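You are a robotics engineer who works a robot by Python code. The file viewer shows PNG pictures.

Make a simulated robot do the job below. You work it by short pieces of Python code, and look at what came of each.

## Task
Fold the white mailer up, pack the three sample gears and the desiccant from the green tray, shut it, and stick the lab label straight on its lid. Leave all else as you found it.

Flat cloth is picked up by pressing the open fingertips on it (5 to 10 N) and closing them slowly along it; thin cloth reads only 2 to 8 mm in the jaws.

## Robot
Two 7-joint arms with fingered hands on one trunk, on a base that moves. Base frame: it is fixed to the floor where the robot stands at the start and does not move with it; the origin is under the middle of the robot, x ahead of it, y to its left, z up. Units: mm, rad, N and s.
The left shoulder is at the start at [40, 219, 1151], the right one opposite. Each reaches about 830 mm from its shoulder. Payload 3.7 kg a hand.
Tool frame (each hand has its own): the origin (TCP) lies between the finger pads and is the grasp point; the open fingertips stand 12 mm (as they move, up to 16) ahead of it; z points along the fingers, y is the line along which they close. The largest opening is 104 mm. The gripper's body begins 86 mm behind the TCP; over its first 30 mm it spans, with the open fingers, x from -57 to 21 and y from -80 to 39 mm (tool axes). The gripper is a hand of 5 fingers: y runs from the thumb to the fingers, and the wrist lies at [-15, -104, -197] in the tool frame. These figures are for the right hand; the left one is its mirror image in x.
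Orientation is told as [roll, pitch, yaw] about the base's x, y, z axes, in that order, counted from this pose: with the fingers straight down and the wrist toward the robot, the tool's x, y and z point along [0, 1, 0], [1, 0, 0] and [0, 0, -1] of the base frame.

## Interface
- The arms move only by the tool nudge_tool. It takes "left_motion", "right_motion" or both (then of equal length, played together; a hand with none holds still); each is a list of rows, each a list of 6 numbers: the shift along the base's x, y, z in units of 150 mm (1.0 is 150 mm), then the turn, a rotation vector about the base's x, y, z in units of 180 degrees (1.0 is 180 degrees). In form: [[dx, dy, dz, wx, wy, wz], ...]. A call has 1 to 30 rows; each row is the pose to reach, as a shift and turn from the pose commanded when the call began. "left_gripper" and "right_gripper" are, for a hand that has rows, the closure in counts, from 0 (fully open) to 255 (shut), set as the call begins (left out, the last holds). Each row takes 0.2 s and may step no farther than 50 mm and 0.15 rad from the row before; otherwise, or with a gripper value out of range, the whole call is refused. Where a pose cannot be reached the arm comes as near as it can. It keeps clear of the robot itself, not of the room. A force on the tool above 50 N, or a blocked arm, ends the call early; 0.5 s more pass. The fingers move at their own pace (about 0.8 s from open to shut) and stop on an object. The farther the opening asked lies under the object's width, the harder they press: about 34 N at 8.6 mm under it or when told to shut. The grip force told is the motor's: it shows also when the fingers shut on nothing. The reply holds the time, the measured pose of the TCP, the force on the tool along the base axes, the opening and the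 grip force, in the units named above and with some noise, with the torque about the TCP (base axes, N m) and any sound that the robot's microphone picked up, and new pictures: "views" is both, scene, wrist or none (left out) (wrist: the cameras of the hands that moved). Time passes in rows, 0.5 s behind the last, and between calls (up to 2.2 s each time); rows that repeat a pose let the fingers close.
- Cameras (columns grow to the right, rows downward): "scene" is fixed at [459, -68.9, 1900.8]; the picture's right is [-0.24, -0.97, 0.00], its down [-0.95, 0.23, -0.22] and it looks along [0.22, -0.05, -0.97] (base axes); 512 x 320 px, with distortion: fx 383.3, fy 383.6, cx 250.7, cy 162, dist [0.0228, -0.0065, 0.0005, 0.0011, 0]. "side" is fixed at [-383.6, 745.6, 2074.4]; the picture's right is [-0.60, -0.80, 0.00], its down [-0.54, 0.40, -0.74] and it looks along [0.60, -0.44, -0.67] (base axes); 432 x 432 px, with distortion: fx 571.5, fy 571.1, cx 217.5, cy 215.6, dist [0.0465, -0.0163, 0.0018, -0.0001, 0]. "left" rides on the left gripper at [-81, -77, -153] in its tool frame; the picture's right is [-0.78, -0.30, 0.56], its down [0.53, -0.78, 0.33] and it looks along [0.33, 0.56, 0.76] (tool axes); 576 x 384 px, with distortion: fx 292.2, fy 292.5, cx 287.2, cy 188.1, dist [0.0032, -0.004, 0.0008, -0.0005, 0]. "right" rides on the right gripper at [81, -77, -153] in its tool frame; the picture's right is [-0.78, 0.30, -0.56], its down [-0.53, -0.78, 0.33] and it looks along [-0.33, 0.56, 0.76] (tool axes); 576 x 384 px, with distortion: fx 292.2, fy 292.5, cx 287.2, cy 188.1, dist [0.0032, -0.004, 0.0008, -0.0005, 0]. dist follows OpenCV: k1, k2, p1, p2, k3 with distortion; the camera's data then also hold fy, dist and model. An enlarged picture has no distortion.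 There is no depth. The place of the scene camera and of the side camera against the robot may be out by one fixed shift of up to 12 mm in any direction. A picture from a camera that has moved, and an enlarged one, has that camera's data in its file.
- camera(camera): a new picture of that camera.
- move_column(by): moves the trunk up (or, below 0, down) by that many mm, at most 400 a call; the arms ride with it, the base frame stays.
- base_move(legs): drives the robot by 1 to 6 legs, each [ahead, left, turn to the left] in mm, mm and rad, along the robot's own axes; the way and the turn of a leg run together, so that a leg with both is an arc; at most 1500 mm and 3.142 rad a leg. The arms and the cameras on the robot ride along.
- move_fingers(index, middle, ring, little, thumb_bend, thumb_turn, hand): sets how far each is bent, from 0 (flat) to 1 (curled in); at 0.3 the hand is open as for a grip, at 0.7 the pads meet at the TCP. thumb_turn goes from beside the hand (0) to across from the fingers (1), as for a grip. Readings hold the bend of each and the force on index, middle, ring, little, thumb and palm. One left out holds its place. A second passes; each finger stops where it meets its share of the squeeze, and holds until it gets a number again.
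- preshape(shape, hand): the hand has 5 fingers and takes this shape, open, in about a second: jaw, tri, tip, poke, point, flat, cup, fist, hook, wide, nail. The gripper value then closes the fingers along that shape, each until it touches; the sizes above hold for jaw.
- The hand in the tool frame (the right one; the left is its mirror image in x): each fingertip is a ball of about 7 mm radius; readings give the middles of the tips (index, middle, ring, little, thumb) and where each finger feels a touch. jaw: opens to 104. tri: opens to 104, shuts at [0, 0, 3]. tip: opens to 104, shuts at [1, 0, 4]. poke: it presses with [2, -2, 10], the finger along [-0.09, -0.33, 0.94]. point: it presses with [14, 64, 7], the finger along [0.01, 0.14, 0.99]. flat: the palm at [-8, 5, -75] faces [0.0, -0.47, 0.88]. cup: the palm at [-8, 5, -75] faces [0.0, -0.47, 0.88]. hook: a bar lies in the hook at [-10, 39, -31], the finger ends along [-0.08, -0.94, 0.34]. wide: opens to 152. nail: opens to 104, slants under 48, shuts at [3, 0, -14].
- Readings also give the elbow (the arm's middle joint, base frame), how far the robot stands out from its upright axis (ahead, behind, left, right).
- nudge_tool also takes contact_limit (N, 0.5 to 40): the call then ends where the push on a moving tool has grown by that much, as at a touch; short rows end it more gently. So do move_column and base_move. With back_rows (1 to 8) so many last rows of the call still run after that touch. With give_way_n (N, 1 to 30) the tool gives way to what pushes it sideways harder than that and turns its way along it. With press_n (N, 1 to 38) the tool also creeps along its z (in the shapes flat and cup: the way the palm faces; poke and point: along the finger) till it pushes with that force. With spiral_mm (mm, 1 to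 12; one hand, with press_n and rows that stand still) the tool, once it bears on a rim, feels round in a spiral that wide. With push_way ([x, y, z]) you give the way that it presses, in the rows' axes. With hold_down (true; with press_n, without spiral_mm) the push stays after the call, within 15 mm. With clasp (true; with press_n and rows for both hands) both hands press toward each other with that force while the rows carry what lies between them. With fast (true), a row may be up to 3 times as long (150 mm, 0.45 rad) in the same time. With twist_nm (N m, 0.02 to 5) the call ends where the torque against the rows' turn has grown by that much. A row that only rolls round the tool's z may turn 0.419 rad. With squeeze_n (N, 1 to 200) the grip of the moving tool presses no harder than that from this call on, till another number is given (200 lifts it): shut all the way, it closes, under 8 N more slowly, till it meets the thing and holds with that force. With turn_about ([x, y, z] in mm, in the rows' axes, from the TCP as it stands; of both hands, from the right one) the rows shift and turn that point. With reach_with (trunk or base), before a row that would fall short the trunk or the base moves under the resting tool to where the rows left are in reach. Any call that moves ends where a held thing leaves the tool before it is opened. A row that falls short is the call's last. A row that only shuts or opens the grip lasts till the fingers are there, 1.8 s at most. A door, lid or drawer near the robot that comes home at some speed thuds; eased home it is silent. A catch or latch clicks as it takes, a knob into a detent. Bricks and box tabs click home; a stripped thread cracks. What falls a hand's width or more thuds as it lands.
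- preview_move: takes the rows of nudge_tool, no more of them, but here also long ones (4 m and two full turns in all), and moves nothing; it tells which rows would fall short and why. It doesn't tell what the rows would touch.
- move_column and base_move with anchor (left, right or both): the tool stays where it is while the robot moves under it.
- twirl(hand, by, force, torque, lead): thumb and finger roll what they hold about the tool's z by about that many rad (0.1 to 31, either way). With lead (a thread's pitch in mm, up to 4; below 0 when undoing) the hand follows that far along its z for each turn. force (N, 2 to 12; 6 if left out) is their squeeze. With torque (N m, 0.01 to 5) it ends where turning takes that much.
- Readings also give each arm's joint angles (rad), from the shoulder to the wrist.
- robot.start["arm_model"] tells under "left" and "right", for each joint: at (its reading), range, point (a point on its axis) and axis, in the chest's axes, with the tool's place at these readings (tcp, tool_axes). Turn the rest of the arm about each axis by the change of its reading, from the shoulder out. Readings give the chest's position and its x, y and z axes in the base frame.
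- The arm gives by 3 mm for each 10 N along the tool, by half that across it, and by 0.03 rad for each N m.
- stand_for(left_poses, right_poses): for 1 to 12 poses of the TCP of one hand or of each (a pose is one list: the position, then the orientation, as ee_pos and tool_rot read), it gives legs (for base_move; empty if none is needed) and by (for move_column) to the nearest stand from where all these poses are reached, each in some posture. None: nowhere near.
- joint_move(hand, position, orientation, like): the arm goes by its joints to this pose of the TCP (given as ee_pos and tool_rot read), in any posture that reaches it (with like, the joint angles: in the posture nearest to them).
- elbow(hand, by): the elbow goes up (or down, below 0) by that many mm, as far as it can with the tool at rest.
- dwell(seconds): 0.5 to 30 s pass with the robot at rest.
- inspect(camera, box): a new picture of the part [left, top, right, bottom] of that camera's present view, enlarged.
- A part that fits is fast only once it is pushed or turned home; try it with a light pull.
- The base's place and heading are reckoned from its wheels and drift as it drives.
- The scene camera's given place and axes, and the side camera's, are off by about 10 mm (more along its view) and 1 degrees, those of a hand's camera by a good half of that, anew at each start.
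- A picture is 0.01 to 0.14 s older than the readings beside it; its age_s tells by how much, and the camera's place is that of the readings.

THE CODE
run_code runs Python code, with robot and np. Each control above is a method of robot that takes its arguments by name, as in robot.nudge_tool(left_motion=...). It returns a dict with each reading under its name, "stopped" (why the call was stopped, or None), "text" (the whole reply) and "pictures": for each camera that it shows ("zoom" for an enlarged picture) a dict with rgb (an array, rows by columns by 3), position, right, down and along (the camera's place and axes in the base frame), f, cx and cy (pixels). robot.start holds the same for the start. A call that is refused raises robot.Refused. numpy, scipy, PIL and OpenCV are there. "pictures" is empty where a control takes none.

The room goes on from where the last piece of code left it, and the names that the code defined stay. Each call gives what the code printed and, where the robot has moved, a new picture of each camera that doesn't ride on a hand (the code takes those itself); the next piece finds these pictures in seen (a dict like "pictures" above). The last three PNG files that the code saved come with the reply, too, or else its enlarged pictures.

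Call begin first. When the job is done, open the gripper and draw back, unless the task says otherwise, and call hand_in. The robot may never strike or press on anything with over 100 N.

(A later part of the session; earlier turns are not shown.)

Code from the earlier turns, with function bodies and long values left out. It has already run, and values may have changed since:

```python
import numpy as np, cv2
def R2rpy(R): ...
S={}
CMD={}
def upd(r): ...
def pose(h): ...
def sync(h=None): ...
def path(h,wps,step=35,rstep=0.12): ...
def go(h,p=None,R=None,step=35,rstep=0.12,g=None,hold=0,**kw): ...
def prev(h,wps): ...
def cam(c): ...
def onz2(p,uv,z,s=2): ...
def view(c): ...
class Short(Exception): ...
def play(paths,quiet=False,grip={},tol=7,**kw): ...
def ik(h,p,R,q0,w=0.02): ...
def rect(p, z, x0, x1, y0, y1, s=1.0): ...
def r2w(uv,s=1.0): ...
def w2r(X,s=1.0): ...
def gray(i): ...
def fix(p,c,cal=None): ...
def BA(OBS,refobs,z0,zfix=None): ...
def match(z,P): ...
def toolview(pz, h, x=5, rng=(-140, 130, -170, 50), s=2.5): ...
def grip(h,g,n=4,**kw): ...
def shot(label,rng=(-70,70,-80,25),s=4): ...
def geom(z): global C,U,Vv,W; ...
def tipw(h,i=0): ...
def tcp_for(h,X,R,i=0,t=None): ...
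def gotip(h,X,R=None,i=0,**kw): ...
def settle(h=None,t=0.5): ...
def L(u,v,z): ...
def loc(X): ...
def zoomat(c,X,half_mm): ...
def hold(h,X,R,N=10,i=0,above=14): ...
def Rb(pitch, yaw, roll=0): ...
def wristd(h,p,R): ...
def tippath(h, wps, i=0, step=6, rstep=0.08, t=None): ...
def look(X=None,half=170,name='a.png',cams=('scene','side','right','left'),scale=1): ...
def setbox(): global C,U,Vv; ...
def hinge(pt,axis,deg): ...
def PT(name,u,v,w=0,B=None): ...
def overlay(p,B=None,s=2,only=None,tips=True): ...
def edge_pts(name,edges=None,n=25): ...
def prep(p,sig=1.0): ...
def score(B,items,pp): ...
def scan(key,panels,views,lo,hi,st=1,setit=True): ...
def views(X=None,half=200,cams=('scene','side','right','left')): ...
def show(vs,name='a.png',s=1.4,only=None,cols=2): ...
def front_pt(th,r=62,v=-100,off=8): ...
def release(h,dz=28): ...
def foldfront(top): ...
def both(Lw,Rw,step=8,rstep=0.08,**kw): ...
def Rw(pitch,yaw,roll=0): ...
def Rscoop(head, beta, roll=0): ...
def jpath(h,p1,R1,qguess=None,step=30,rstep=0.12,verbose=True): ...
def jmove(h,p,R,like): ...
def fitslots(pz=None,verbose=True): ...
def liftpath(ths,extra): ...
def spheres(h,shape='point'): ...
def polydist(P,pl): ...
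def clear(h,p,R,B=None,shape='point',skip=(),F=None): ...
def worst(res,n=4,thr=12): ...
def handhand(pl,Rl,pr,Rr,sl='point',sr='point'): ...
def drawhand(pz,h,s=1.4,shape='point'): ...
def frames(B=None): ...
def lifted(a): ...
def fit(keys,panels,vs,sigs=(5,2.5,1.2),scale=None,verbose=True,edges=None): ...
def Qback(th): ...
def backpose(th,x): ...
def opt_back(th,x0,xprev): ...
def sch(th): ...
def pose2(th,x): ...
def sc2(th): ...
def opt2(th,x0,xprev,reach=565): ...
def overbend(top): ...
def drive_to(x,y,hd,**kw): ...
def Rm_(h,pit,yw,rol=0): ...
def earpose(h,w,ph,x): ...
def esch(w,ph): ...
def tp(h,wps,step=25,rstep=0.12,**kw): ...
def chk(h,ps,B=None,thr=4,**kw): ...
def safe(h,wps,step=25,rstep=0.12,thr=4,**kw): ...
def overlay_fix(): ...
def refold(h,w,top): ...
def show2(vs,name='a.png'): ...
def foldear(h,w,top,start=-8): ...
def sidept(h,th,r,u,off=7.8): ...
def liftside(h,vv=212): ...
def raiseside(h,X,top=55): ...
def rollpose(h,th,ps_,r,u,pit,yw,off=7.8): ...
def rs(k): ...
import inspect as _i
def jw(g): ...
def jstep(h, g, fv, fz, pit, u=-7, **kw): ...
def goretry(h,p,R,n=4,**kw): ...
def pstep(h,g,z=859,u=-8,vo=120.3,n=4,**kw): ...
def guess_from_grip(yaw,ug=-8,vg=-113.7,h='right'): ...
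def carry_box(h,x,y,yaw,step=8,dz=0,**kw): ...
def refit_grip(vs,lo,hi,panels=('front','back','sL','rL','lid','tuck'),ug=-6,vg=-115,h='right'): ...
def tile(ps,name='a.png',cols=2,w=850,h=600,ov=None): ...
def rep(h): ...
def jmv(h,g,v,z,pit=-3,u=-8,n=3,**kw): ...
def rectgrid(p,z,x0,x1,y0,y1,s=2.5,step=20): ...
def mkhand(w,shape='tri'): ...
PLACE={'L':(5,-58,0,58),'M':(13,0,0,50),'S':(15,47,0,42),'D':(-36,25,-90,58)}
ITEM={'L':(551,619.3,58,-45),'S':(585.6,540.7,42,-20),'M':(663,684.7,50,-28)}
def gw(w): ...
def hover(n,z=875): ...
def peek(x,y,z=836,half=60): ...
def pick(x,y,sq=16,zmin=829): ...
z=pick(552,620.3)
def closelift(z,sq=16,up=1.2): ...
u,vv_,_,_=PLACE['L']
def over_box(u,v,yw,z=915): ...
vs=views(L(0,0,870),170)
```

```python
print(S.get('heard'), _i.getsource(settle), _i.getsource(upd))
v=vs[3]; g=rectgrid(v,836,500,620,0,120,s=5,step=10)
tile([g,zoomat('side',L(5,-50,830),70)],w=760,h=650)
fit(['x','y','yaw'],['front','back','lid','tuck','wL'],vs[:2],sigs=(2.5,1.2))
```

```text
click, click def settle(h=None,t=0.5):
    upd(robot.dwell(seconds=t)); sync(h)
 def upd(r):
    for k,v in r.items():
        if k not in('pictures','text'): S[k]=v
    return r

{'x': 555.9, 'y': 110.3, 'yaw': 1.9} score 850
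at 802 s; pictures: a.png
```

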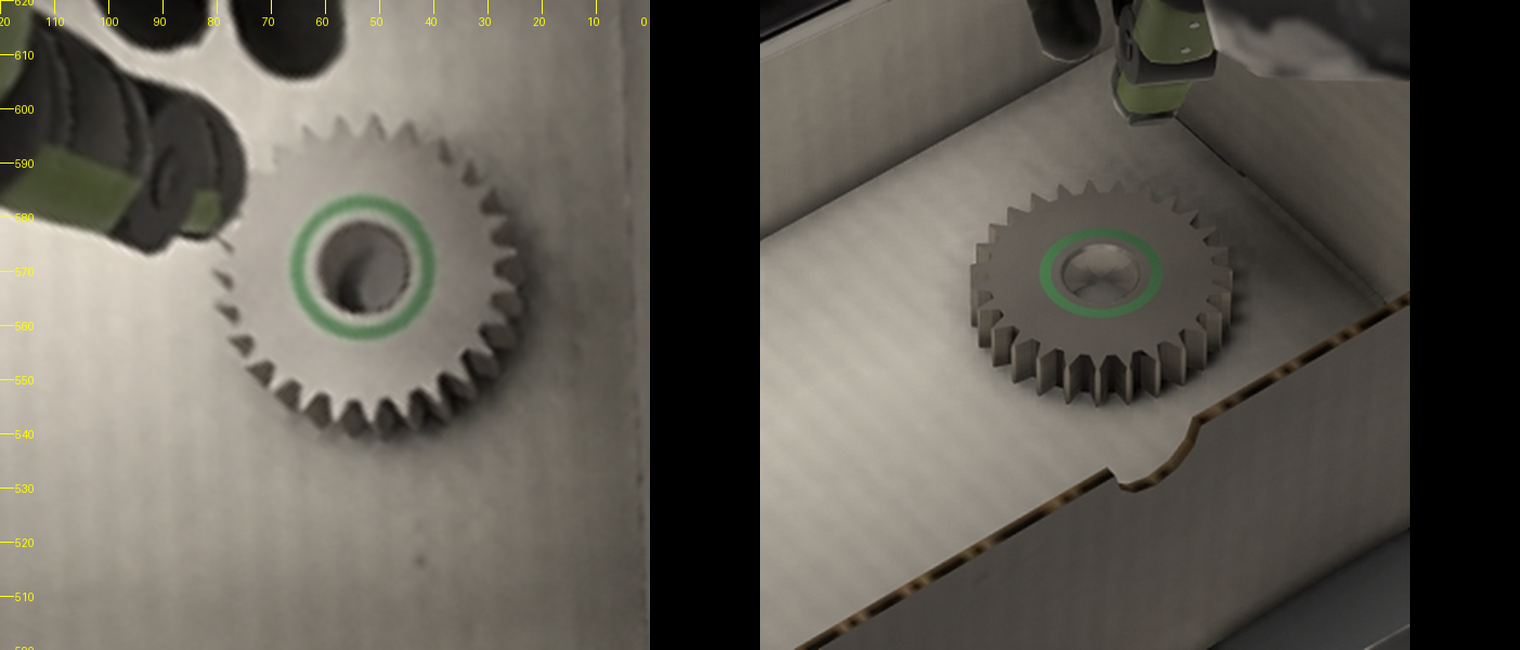

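```python
go('left',L(-10,-40,945),Rb(0,-20),g=gw(62),step=25,quiet=True)
play({'left':path('left',[(L(-15,140,945),Rb(0,-28)),(np.array([570,480,945.]),Rw(0,-28))],step=40)},quiet=True)
ITEM['M']=(663.5,685.5,48,-28)
hover('M',z=868); v,g=peek(663.5,685.5,z=838); tile([v,g],w=760,h=650)
```

```text
[369, 391, 414, 439, 464, 490, 517, 518, 521]
w 60.9 gf 0.0 F [-0.5, 0.2, 0.1] ff [0.0, 0.0, 0.0, 0.0, 0.0, 0.0] idx [156.7 544.4 863.9] th [ 95.3 589.3 865.6] tcp [128.8 570.8 868. ]
at 809 s; pictures: scene, side, a.png
```

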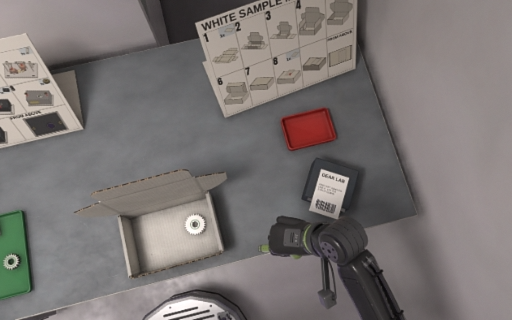

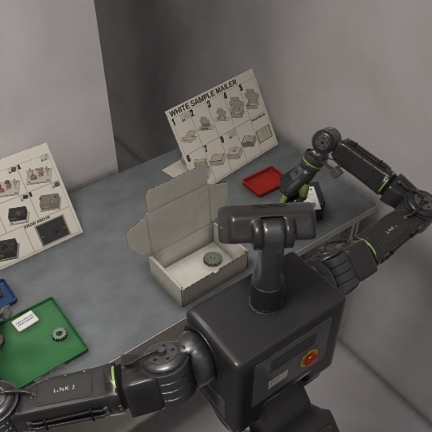

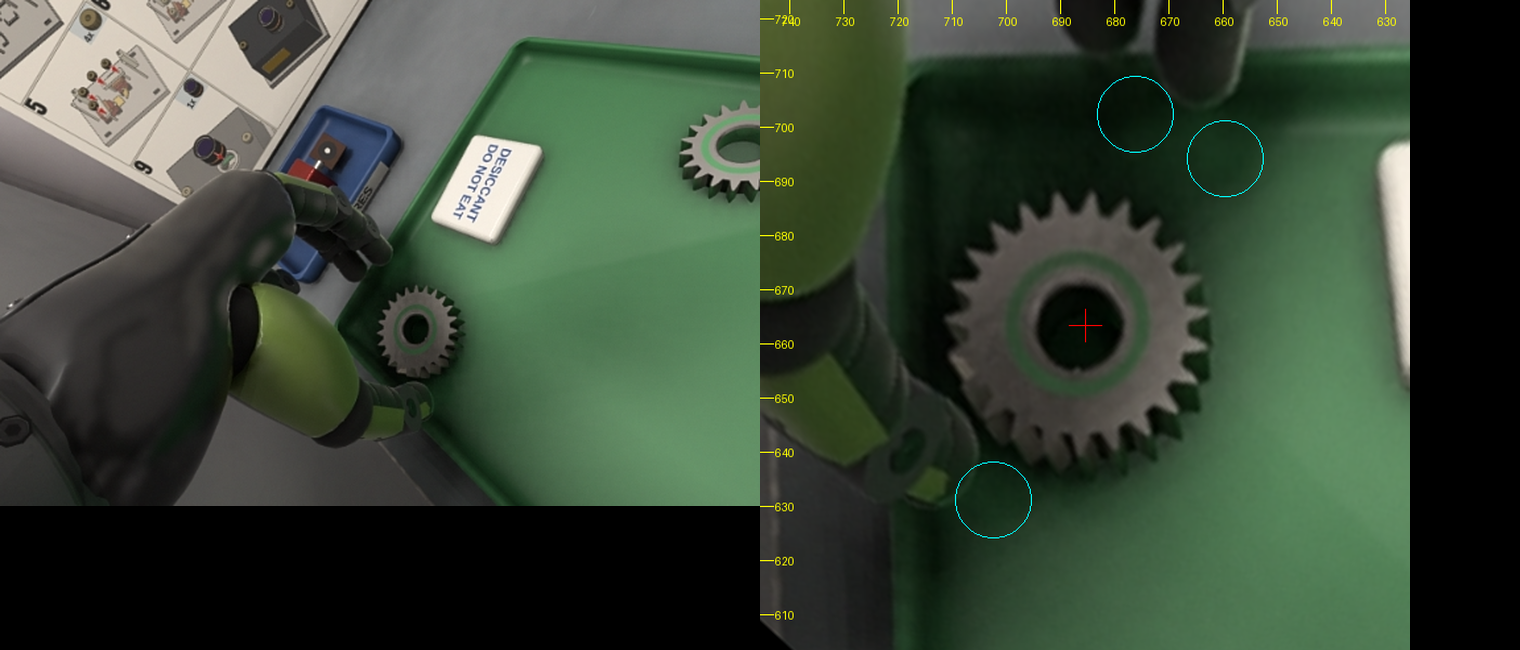

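```python
grip('left',121,n=4); print(S['left_fingertips'])
z=pick(662.2,686.6)
print([tipw('left',i).round(1) for i in (0,1,4)])
v,g=peek(663.5,685.5,z=838); tile([v,g],w=760,h=650)
```

```text
[[-9.0, 34.2, 3.9], [9.3, 35.4, 3.7], [25.3, -7.2, -55.1], [36.7, -6.9, -61.7], [0.6, -34.6, 2.6]]
touch z 835.1 stopped in row 13 (left hand): the force on the tool changed by as much as was asked; the commanded pose now lies on the row's line, as far along as the tool got [[-8.2, 30.3, 5.4], [6.8, 27.7, 5.3], None, None, [-1.2, -27.6, 3.1]] [-0.2, -0.7, -0.7]
[array([689.4, 664.9, 830.3]), array([698.4, 681.1, 831.3]), array([632.4, 705.9, 832.6])]
at 815 s; pictures: scene, side, a.png
```

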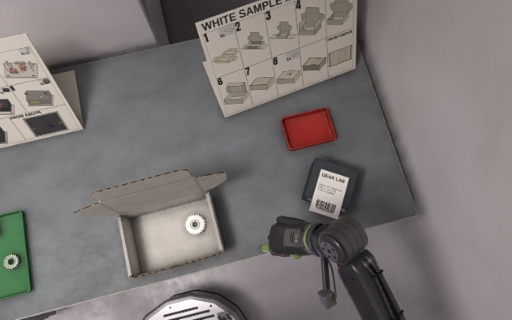

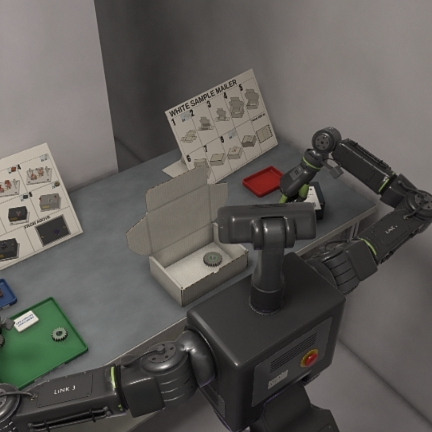

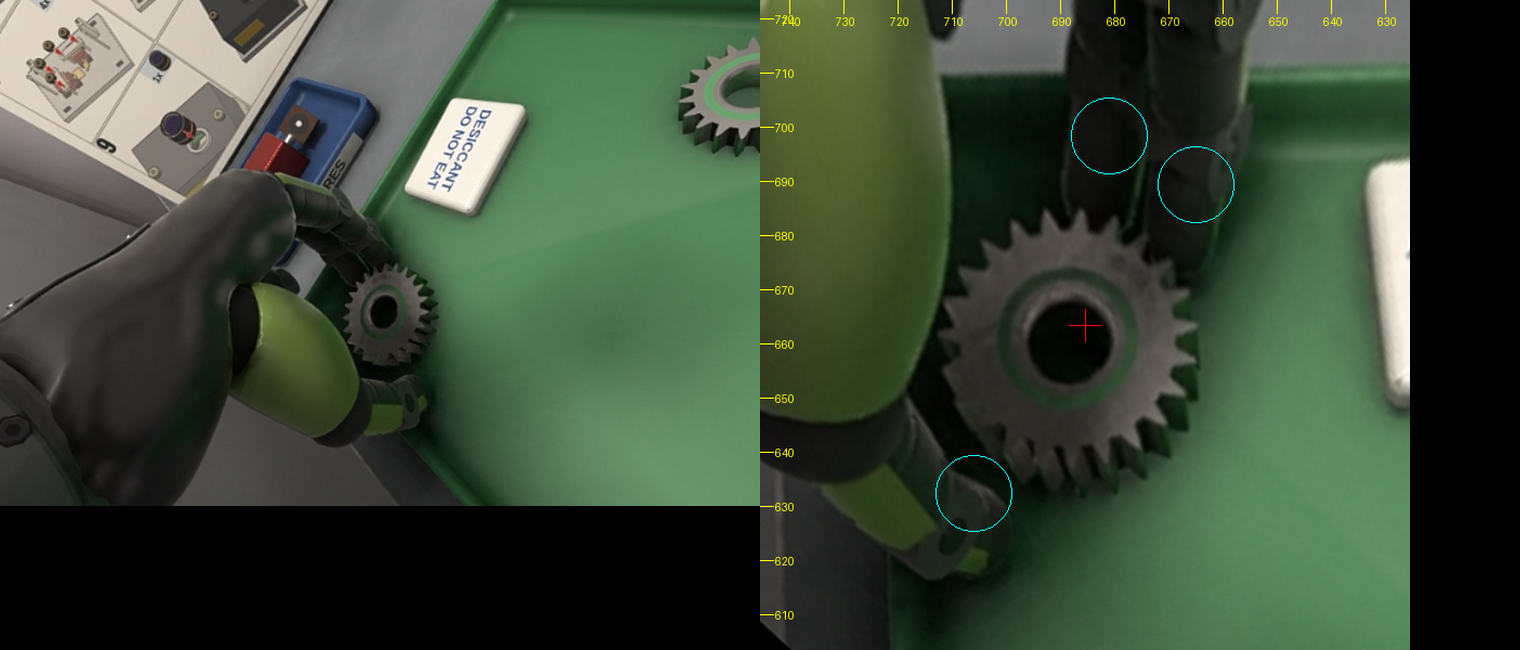

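```python
def trep(r): print('  w',S['left_width'],'ff',S['left_finger forces'],'touch',r.get('left_touch'),'F',S['left_ft_force'],'heard',r.get('heard'),'t',S['clock'])
def transfer(z,u,v,yw,w,sq=20,mid=None):
    p,R=CMD['left']; p=np.array([p[0],p[1],z+0.3])
    r=play({'left':[(p,R)]*5},grip={'left':255},squeeze_n=sq,quiet=True); trep(r)
    if sum(S['left_finger forces'])<10: raise Short('no grip')
    r=play({'left':path('left',[(p+[0,0,24],R)],step=8)},quiet=True); trep(r)
    ps=path('left',[(np.array([min(p[0],600),470,880.]),Rw(0,(np.degrees(R2rpy(R)[2])+yw)/2)),(L(-12,215,928),Rb(0,min(yw,-25))),(L(-12,min(v+45,90),928),Rb(0,yw)),(L(u,v,905),None),(L(u,v,z+6),None)],step=38)
    r=play({'left':ps},quiet=True); trep(r)
    r=go('left',L(u,v,z-5),step=2,contact_limit=2.5,quiet=True); trep(r); print('set at z',pose('left')[0][2],r['stopped'])
    r=grip('left',gw(w+8),n=4); trep(r)
    go('left',L(u,v,870),step=8,quiet=True); go('left',L(min(u,-5),v,945),step=25,quiet=True)
transfer(z,13,2,-15,50)
vs=views(L(0,0,850),150); tile(vs)
```

```text
w 39.4 ff [7.6, 6.2, 0.0, 0.1, 15.2, 0.0] touch [[-8.6, 23.5, 4.2], [8.1, 22.5, 4.1], None, None, [0.5, -24.4, 2.6]] F [-0.2, -0.6, -0.5] heard None t 816.9
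  w 39.4 ff [11.6, 8.8, 0.0, 0.0, 21.9, 0.1] touch [[-8.0, 25.5, 4.1], [7.9, 23.2, 4.0], None, None, [0.7, -23.7, 2.8]] F [-0.1, 0.2, -1.1] heard None t 818.0
  w 38.9 ff [12.7, 8.9, 0.1, 0.0, 22.3, 0.1] touch [[-8.2, 25.3, 4.7], [8.2, 22.8, 4.7], None, None, [0.0, -23.0, 3.2]] F [-0.9, 0.6, -1.1] heard None t 823.2
  w 38.4 ff [13.1, 8.6, 0.0, 0.1, 22.6, 0.1] touch [[-8.0, 24.0, 3.5], [7.9, 22.8, 4.1], None, None, [1.0, -23.6, 2.6]] F [-0.2, -0.3, -1.4] heard None t 825.0
set at z 835.6 stopped in row 6 (left hand): the force on the tool changed by as much as was asked; the commanded pose now lies on the row's line, as far along as the tool got
  w 58.6 ff [0.0, 0.0, 0.1, 0.0, 0.0, 0.0] touch None F [-0.6, 0.0, 0.1] heard None t 826.6
at 829 s; pictures: scene, side, a.png
```

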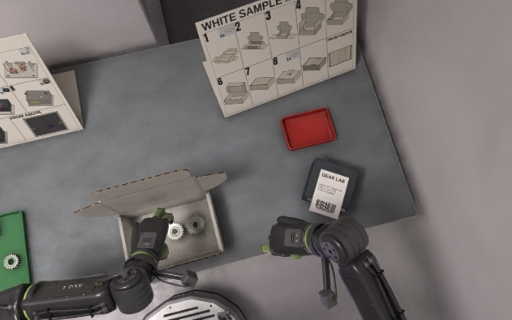

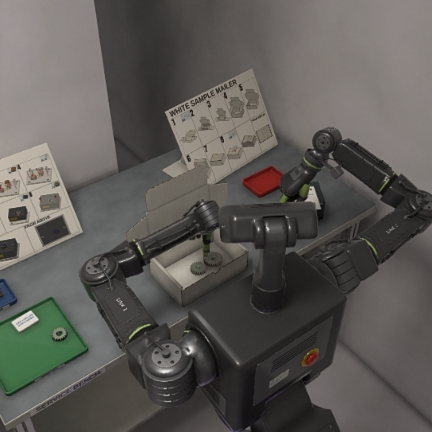

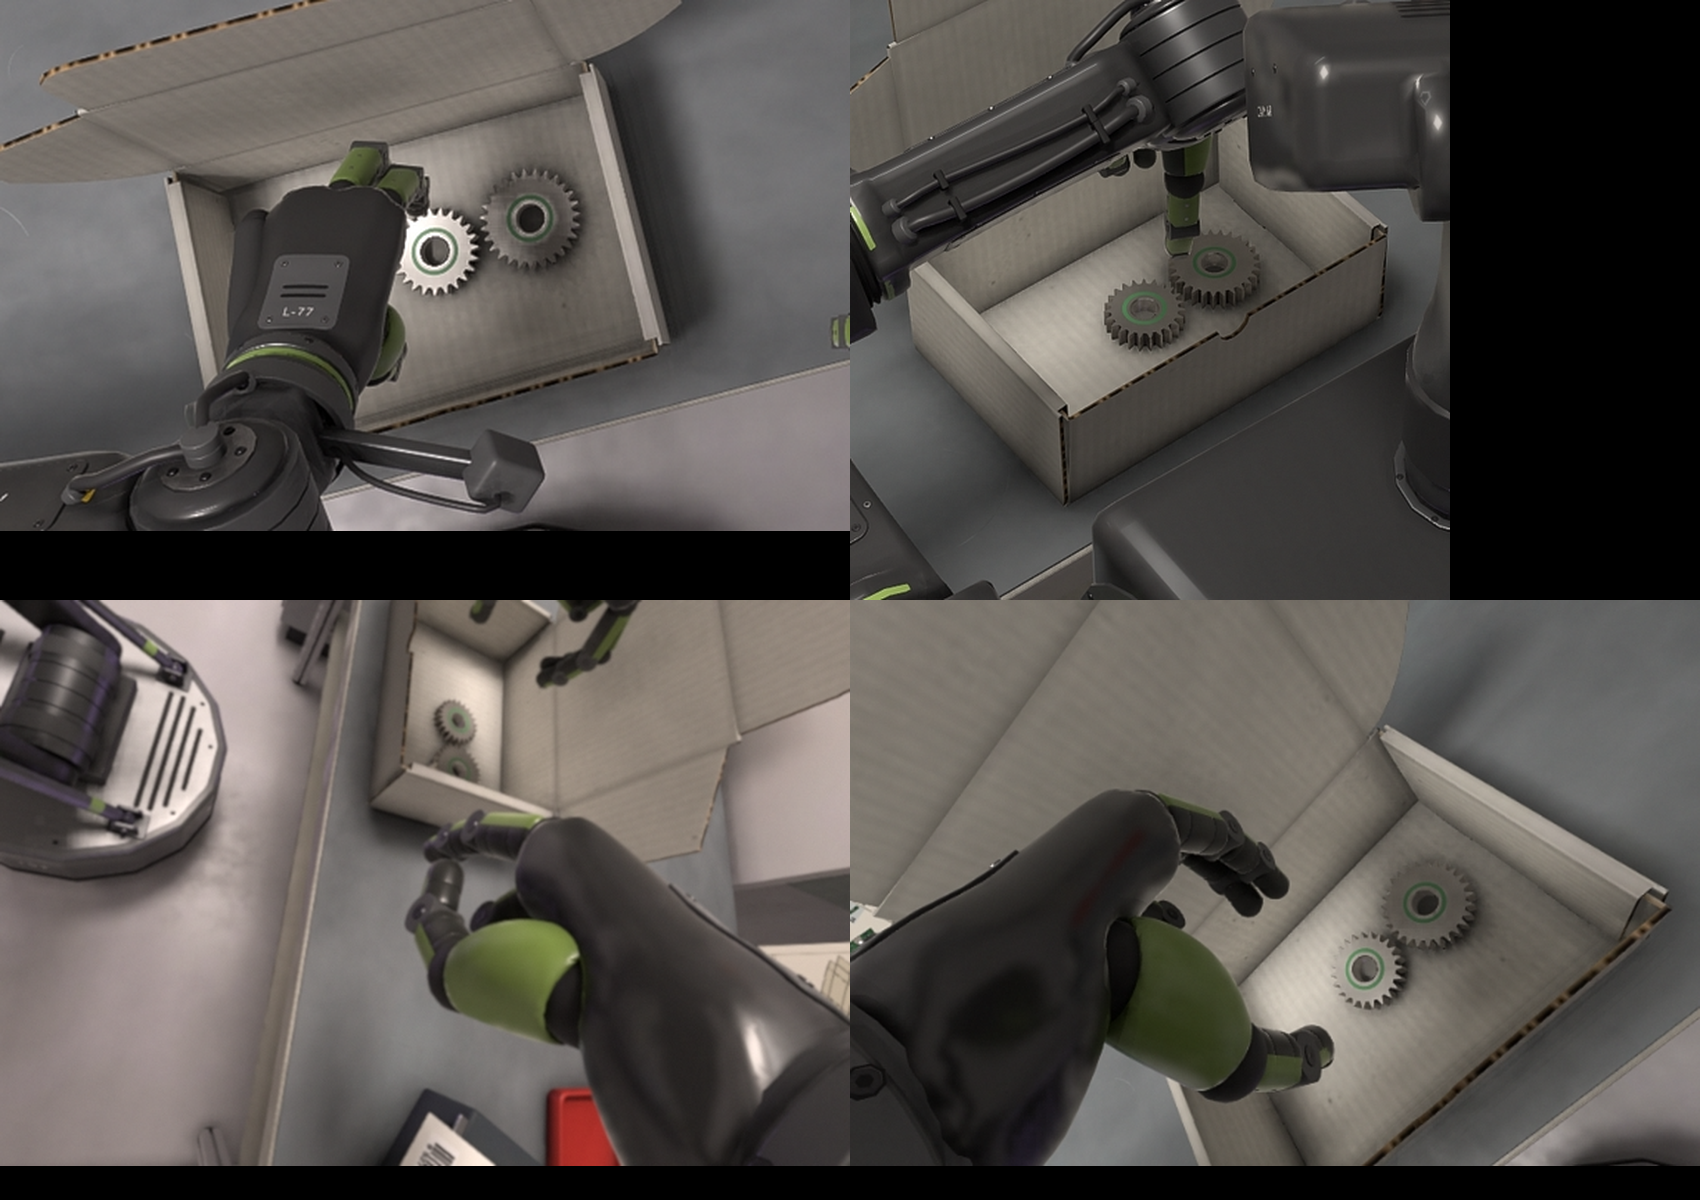

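```python
play({'left':path('left',[(L(-15,140,945),Rb(0,-25)),(np.array([570,480,945.]),Rw(0,-12))],step=40)},quiet=True)
ITEM['S']=(585.8,541.3,40,-10)
hover('S',z=868); v,g=peek(585.8,541.3,z=838); tile([v,g],w=760,h=650)
```

```text
[343, 358, 360, 364]
w 50.3 gf 0.1 F [-0.6, 0.6, -0.6] ff [0.0, 0.0, 0.0, 0.0, 0.0, 0.0] idx [ 72.8 410.  867.4] th [  9.  433.6 867. ] tcp [ 42.  425.9 870.6]
at 834 s; pictures: scene, side, a.png
```

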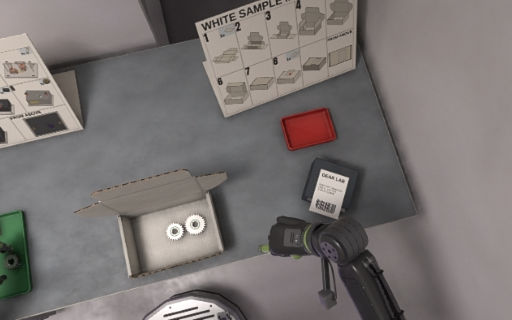

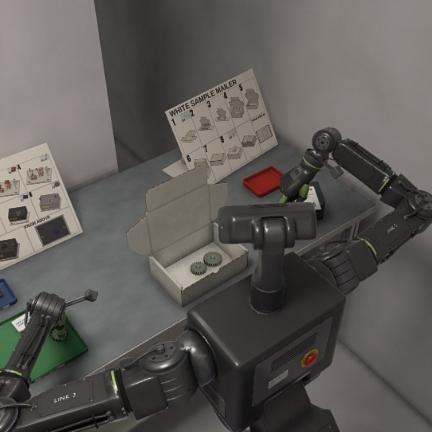

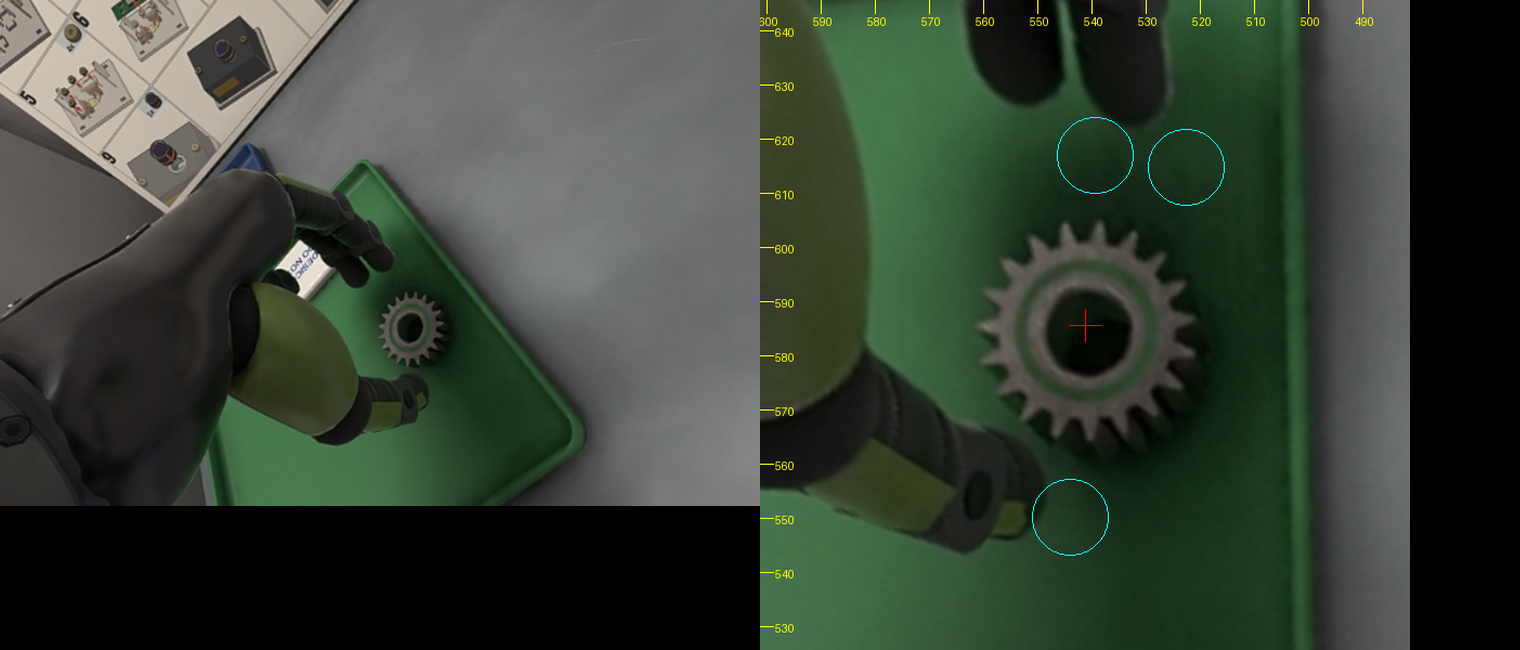

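```python
z=pick(585,541.3); print(pose('left')[0])
if z<839:
    transfer(z,15,52,-18,42)
    vs=views(L(0,0,850),150); tile(vs)
```

```text
touch z 836.0 stopped in row 11 (left hand): the force on the tool changed by as much as was asked; the commanded pose now lies on the row's line, as far along as the tool got [[-8.0, 24.0, 3.5], [7.9, 22.8, 4.1], None, None, [1.0, -23.6, 2.6]] [-0.1, -0.4, -0.7]
[584.4 541.7 836. ]
  w 32.5 ff [8.8, 6.4, 0.1, 0.0, 16.3, 0.0] touch [[-8.6, 19.8, 3.7], [7.4, 17.9, 4.5], None, None, [1.0, -19.5, 3.3]] F [0.5, 0.2, -0.1] heard None t 839.9
  w 30.6 ff [10.7, 8.1, 0.0, 0.0, 20.2, 0.1] touch [[-8.5, 19.5, 3.5], [8.3, 17.9, 4.3], None, None, [-0.4, -19.9, 2.3]] F [-0.6, -0.1, -0.2] heard None t 841.0
  w 30.3 ff [12.5, 8.0, 0.0, 0.0, 21.0, 0.1] touch [[-7.6, 19.9, 3.8], [8.0, 18.0, 4.5], None, None, [-0.3, -19.8, 2.7]] F [0.5, 1.1, -0.4] heard None t 844.6
  w 30.4 ff [13.2, 8.1, 0.0, 0.0, 21.7, 0.0] touch [[-7.7, 19.6, 3.5], [7.9, 17.7, 3.8], None, None, [0.4, -21.0, 2.9]] F [-0.3, -0.9, 0.7] heard None t 846.3
set at z 834.9 stopped in row 6 (left hand): the force on the tool changed by as much as was asked; the commanded pose now lies on the row's line, as far along as the tool got
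  w 51.0 ff [0.0, 1.0, 0.0, 0.0, 0.0, 0.1] touch [None, [12.7, 32.9, 12.5], None, None, None] F [0.7, 0.2, 1.7] heard None t 848.0
at 851 s; pictures: scene, side, a.png
```

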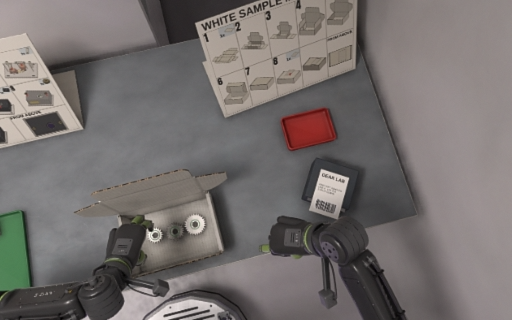

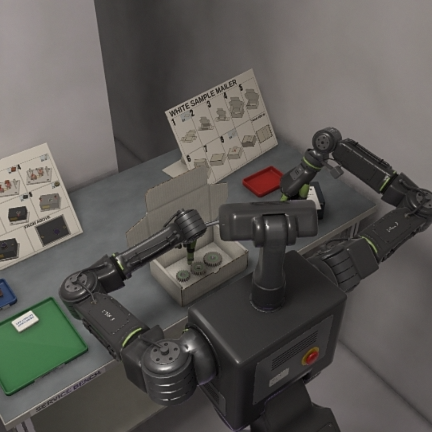

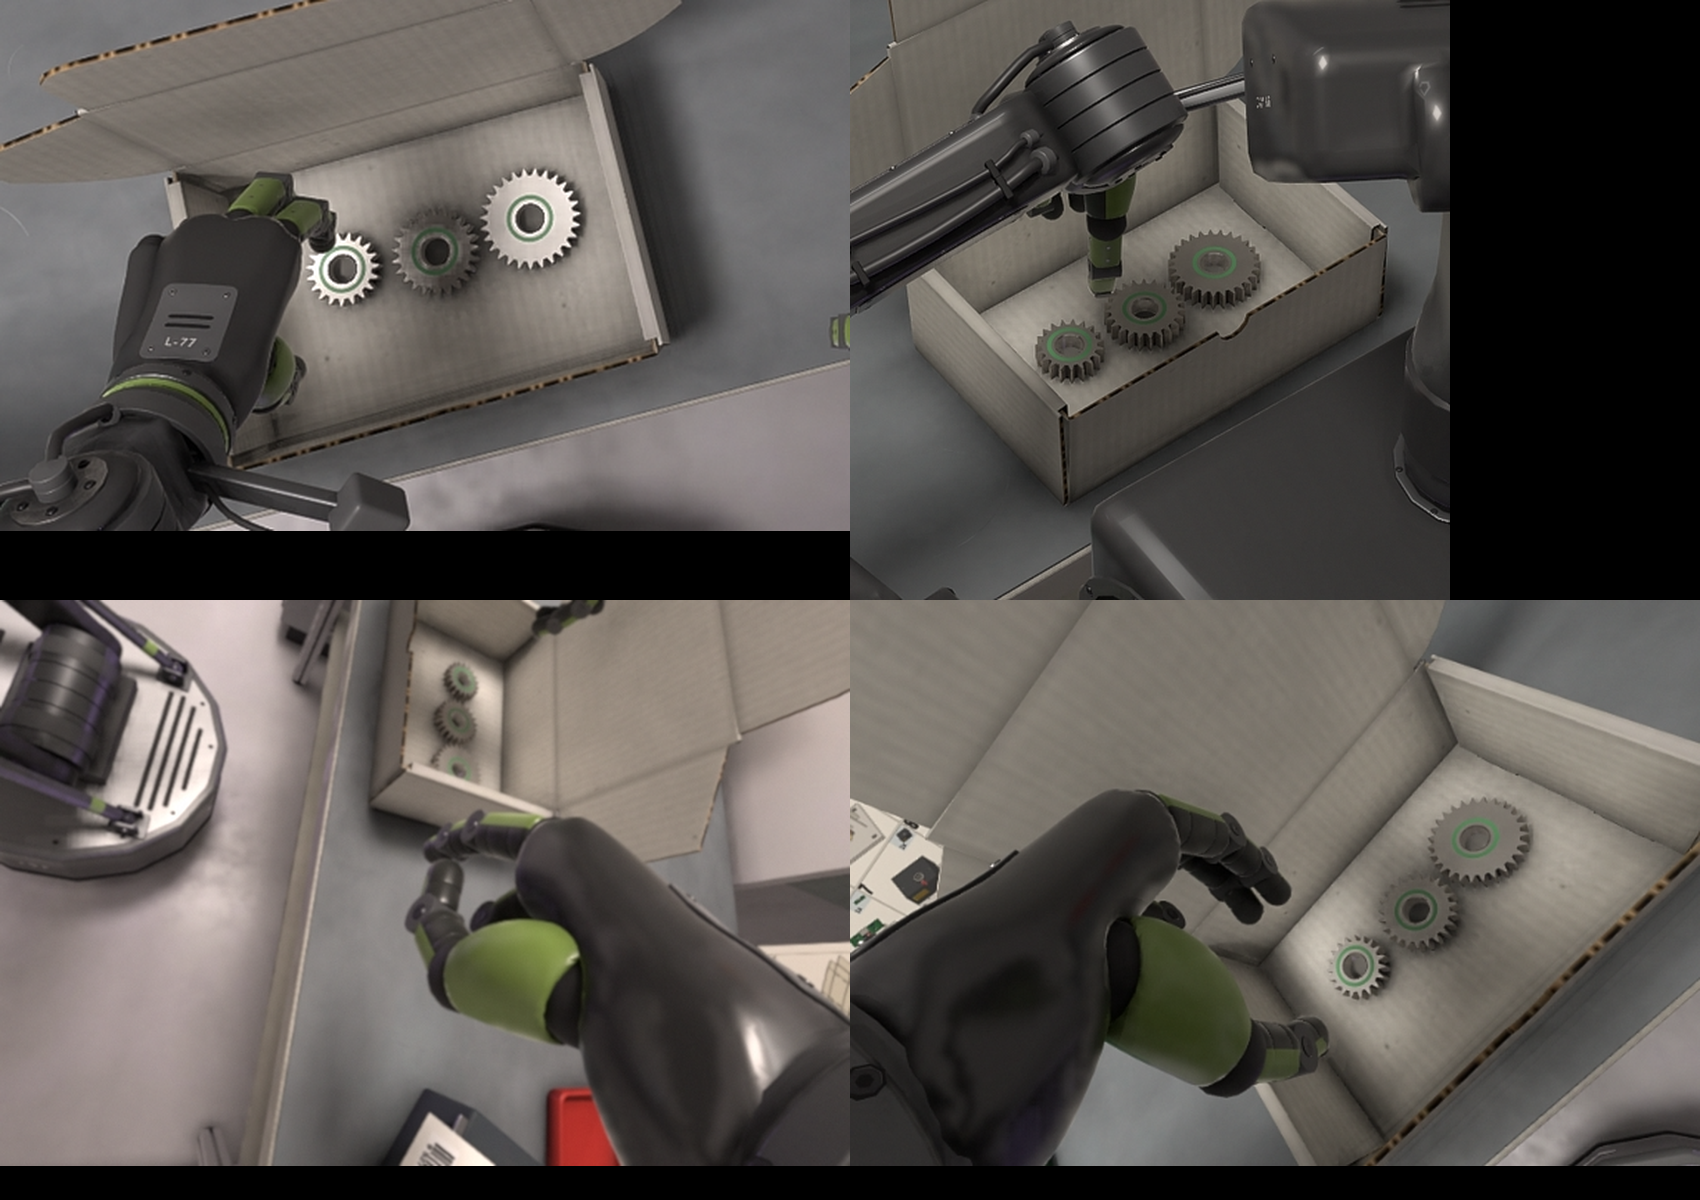

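```python
play({'left':path('left',[(L(-15,140,945),Rb(0,-35)),(np.array([580,450,945.]),Rw(0,-70))],step=40)},quiet=True)
ITEM['D']=(677,597.5,58,-84)
hover('D',z=866); v,g=peek(677,597.5,z=833); tile([v,g],w=760,h=650)
```

```text
[447, 473, 500, 528, 556, 585, 586, 589]
w 70.8 gf 0.0 F [0.7, 0.1, 0.3] ff [0.0, 0.0, 0.0, 0.0, 0.1, 0.0] idx [133.4 437.9 862.1] th [135.4 523.7 862.2] tcp [138.1 480.5 865.9]
at 856 s; pictures: scene, side, a.png
```

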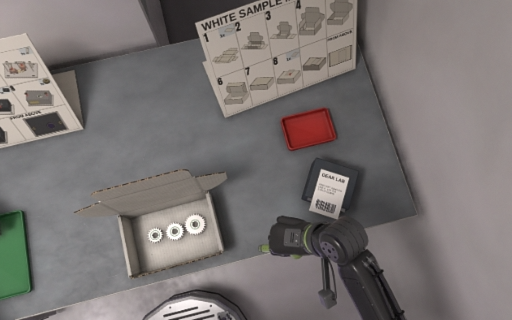

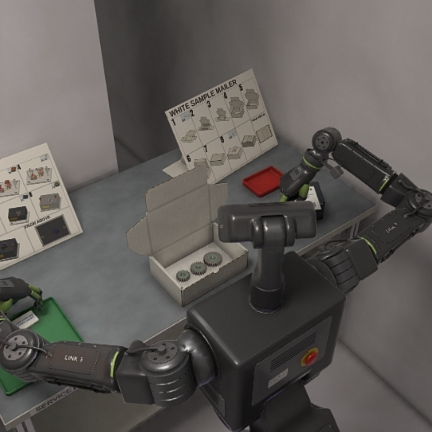

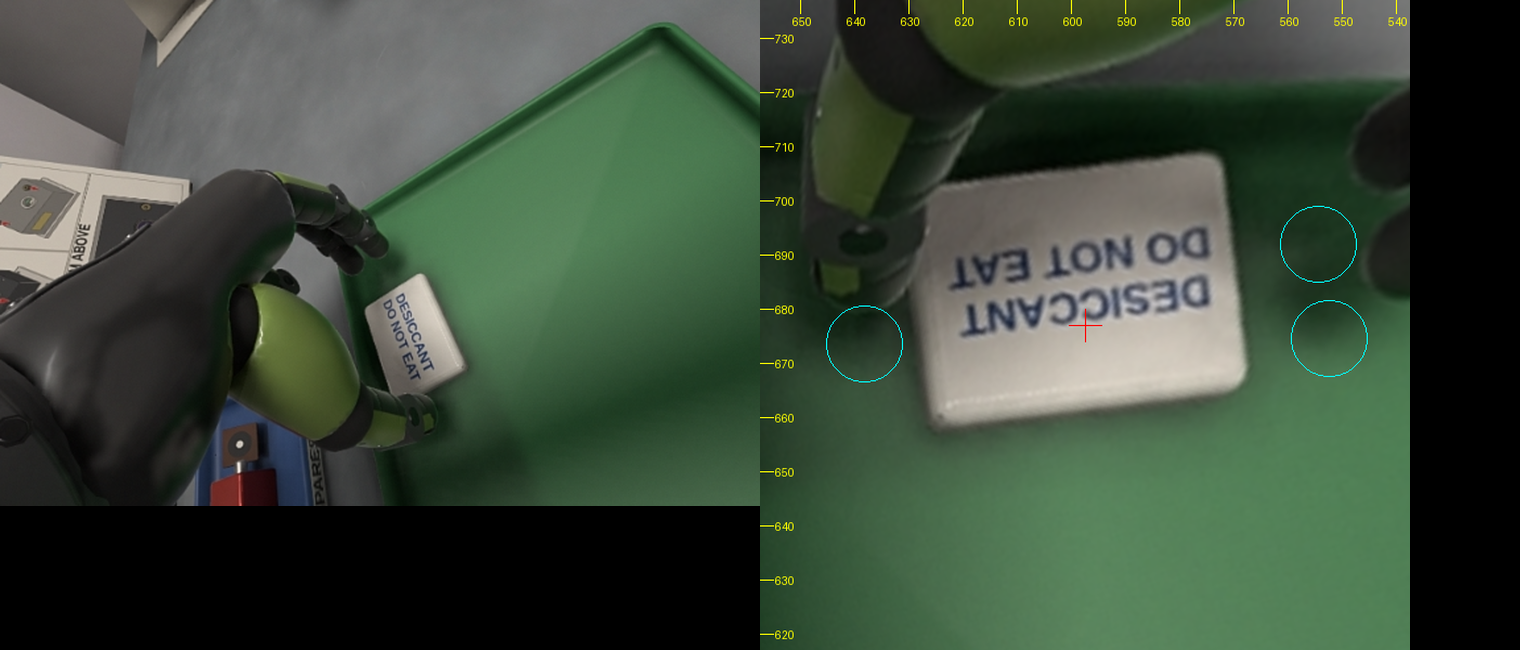

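```python
z=pick(680.5,598.8)
p,R=CMD['left']; p=np.array([p[0],p[1],z-0.3])
r=play({'left':[(p,R)]*7},grip={'left':255},squeeze_n=8,quiet=True); trep(r)
r=play({'left':path('left',[(p+[0,0,14],R)],step=4)},quiet=True); trep(r)
tile([cam('left'),zoomat('side',pose('left')[0],70)],w=760,h=650)
```

```text
touch z 834.8 stopped in row 13 (left hand): the force on the tool changed by as much as was asked; the commanded pose now lies on the row's line, as far along as the tool got [None, [13.0, 42.3, 12.2], None, None, None] [1.0, -0.1, 0.8]
  w 54.8 ff [4.8, 3.9, 0.0, 0.0, 8.6, 0.0] touch [[-10.4, 30.3, 6.6], [8.4, 29.2, 5.2], None, None, [-0.8, -32.7, 4.8]] F [-0.3, 0.3, 3.1] heard None t 862.0
  w 54.8 ff [4.1, 3.5, 0.1, 0.1, 7.6, 0.1] touch [[-8.8, 28.0, 4.2], [9.1, 28.2, 3.9], None, None, [0.0, -31.2, 3.1]] F [0.4, 1.3, 0.0] heard None t 863.1
at 863 s; pictures: scene, side, a.png
```

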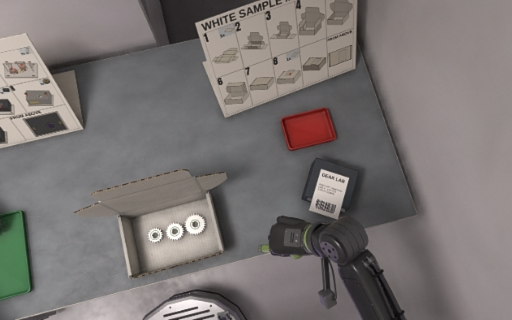

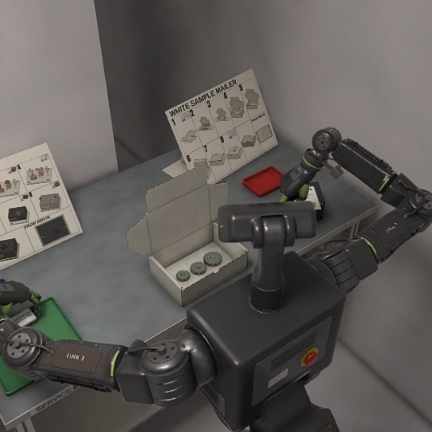

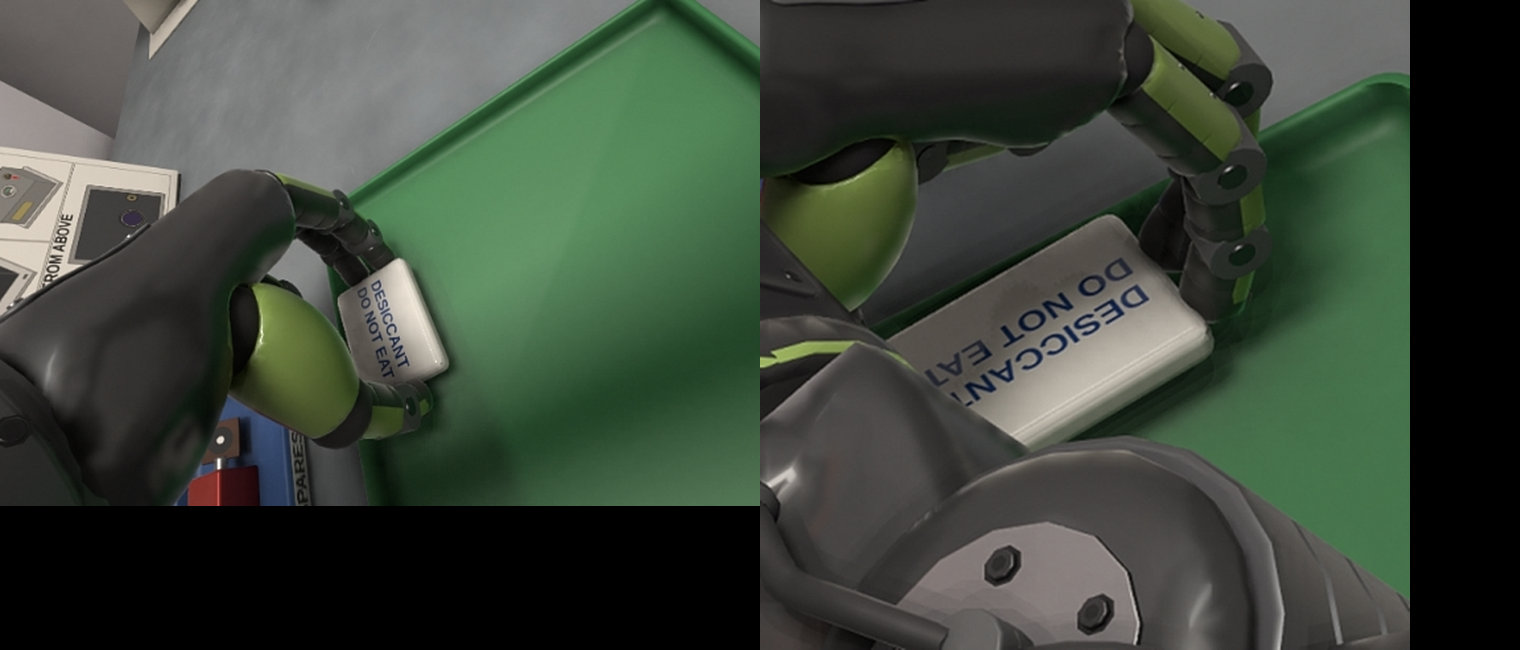

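```python
u,v,yw=-35,41,-90
c=clear('left',L(u,v,834),Rb(0,yw),shape=mkhand(66)); print(sorted([(round(float(x),1),str(k[0]),str(k[1])) for k,x in c.items() if k[1] not in('base','table')])[:4])
p,R=CMD['left']
ps=path('left',[(p+[0,0,14],R),(np.array([580,470,880.]),Rw(0,-80)),(L(-25,215,928),Rb(0,-80)),(L(u,v+20,928),Rb(0,yw)),(L(u,v,905),None),(L(u,v,842),None)],step=30)
print([round(wristd('left',*q)) for q in ps[::3]])
r=play({'left':ps},quiet=True); trep(r)
r=go('left',L(u,v,829),step=2,contact_limit=2.5,quiet=True); trep(r); print('set at z',pose('left')[0][2],r['stopped'])
r=grip('left',gw(65),n=4); trep(r)
go('left',L(u,v,870),step=8,quiet=True); go('left',L(u,v+10,945),step=25,quiet=True); go('left',L(-70,200,960),Rb(0,-70),quiet=True)
vs=views(L(0,0,850),150); tile(vs)
```

```text
[(10.8, 'th1', 'rL'), (14.4, 'th2', 'rL'), (15.0, 'th1', 'eFL'), (16.4, 'th3', 'rL')]
[593, 519, 448, 404, 373, 394, 429, 442]
  w 54.8 ff [4.0, 3.6, 0.1, 0.1, 7.5, 0.0] touch [[-8.9, 28.4, 4.0], [9.0, 28.2, 4.0], None, None, [-0.2, -31.7, 3.4]] F [0.1, -1.0, -0.9] heard None t 868.9
  w 54.3 ff [4.8, 3.7, 0.0, 0.0, 7.7, 0.0] touch [[-10.3, 29.0, 6.2], [9.1, 29.1, 4.2], None, None, [-0.2, -32.2, 3.3]] F [-0.3, 0.4, 0.9] heard None t 870.9
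set at z 834.6 stopped in row 7 (left hand): the force on the tool changed by as much as was asked; the commanded pose now lies on the row's line, as far along as the tool got
  w 65.4 ff [0.2, 0.3, 0.0, 0.0, 0.0, 0.0] touch [None, [13.0, 39.3, 12.8], None, None, None] F [0.2, -0.1, 0.8] heard None t 872.5
at 877 s; pictures: scene, side, a.png
```

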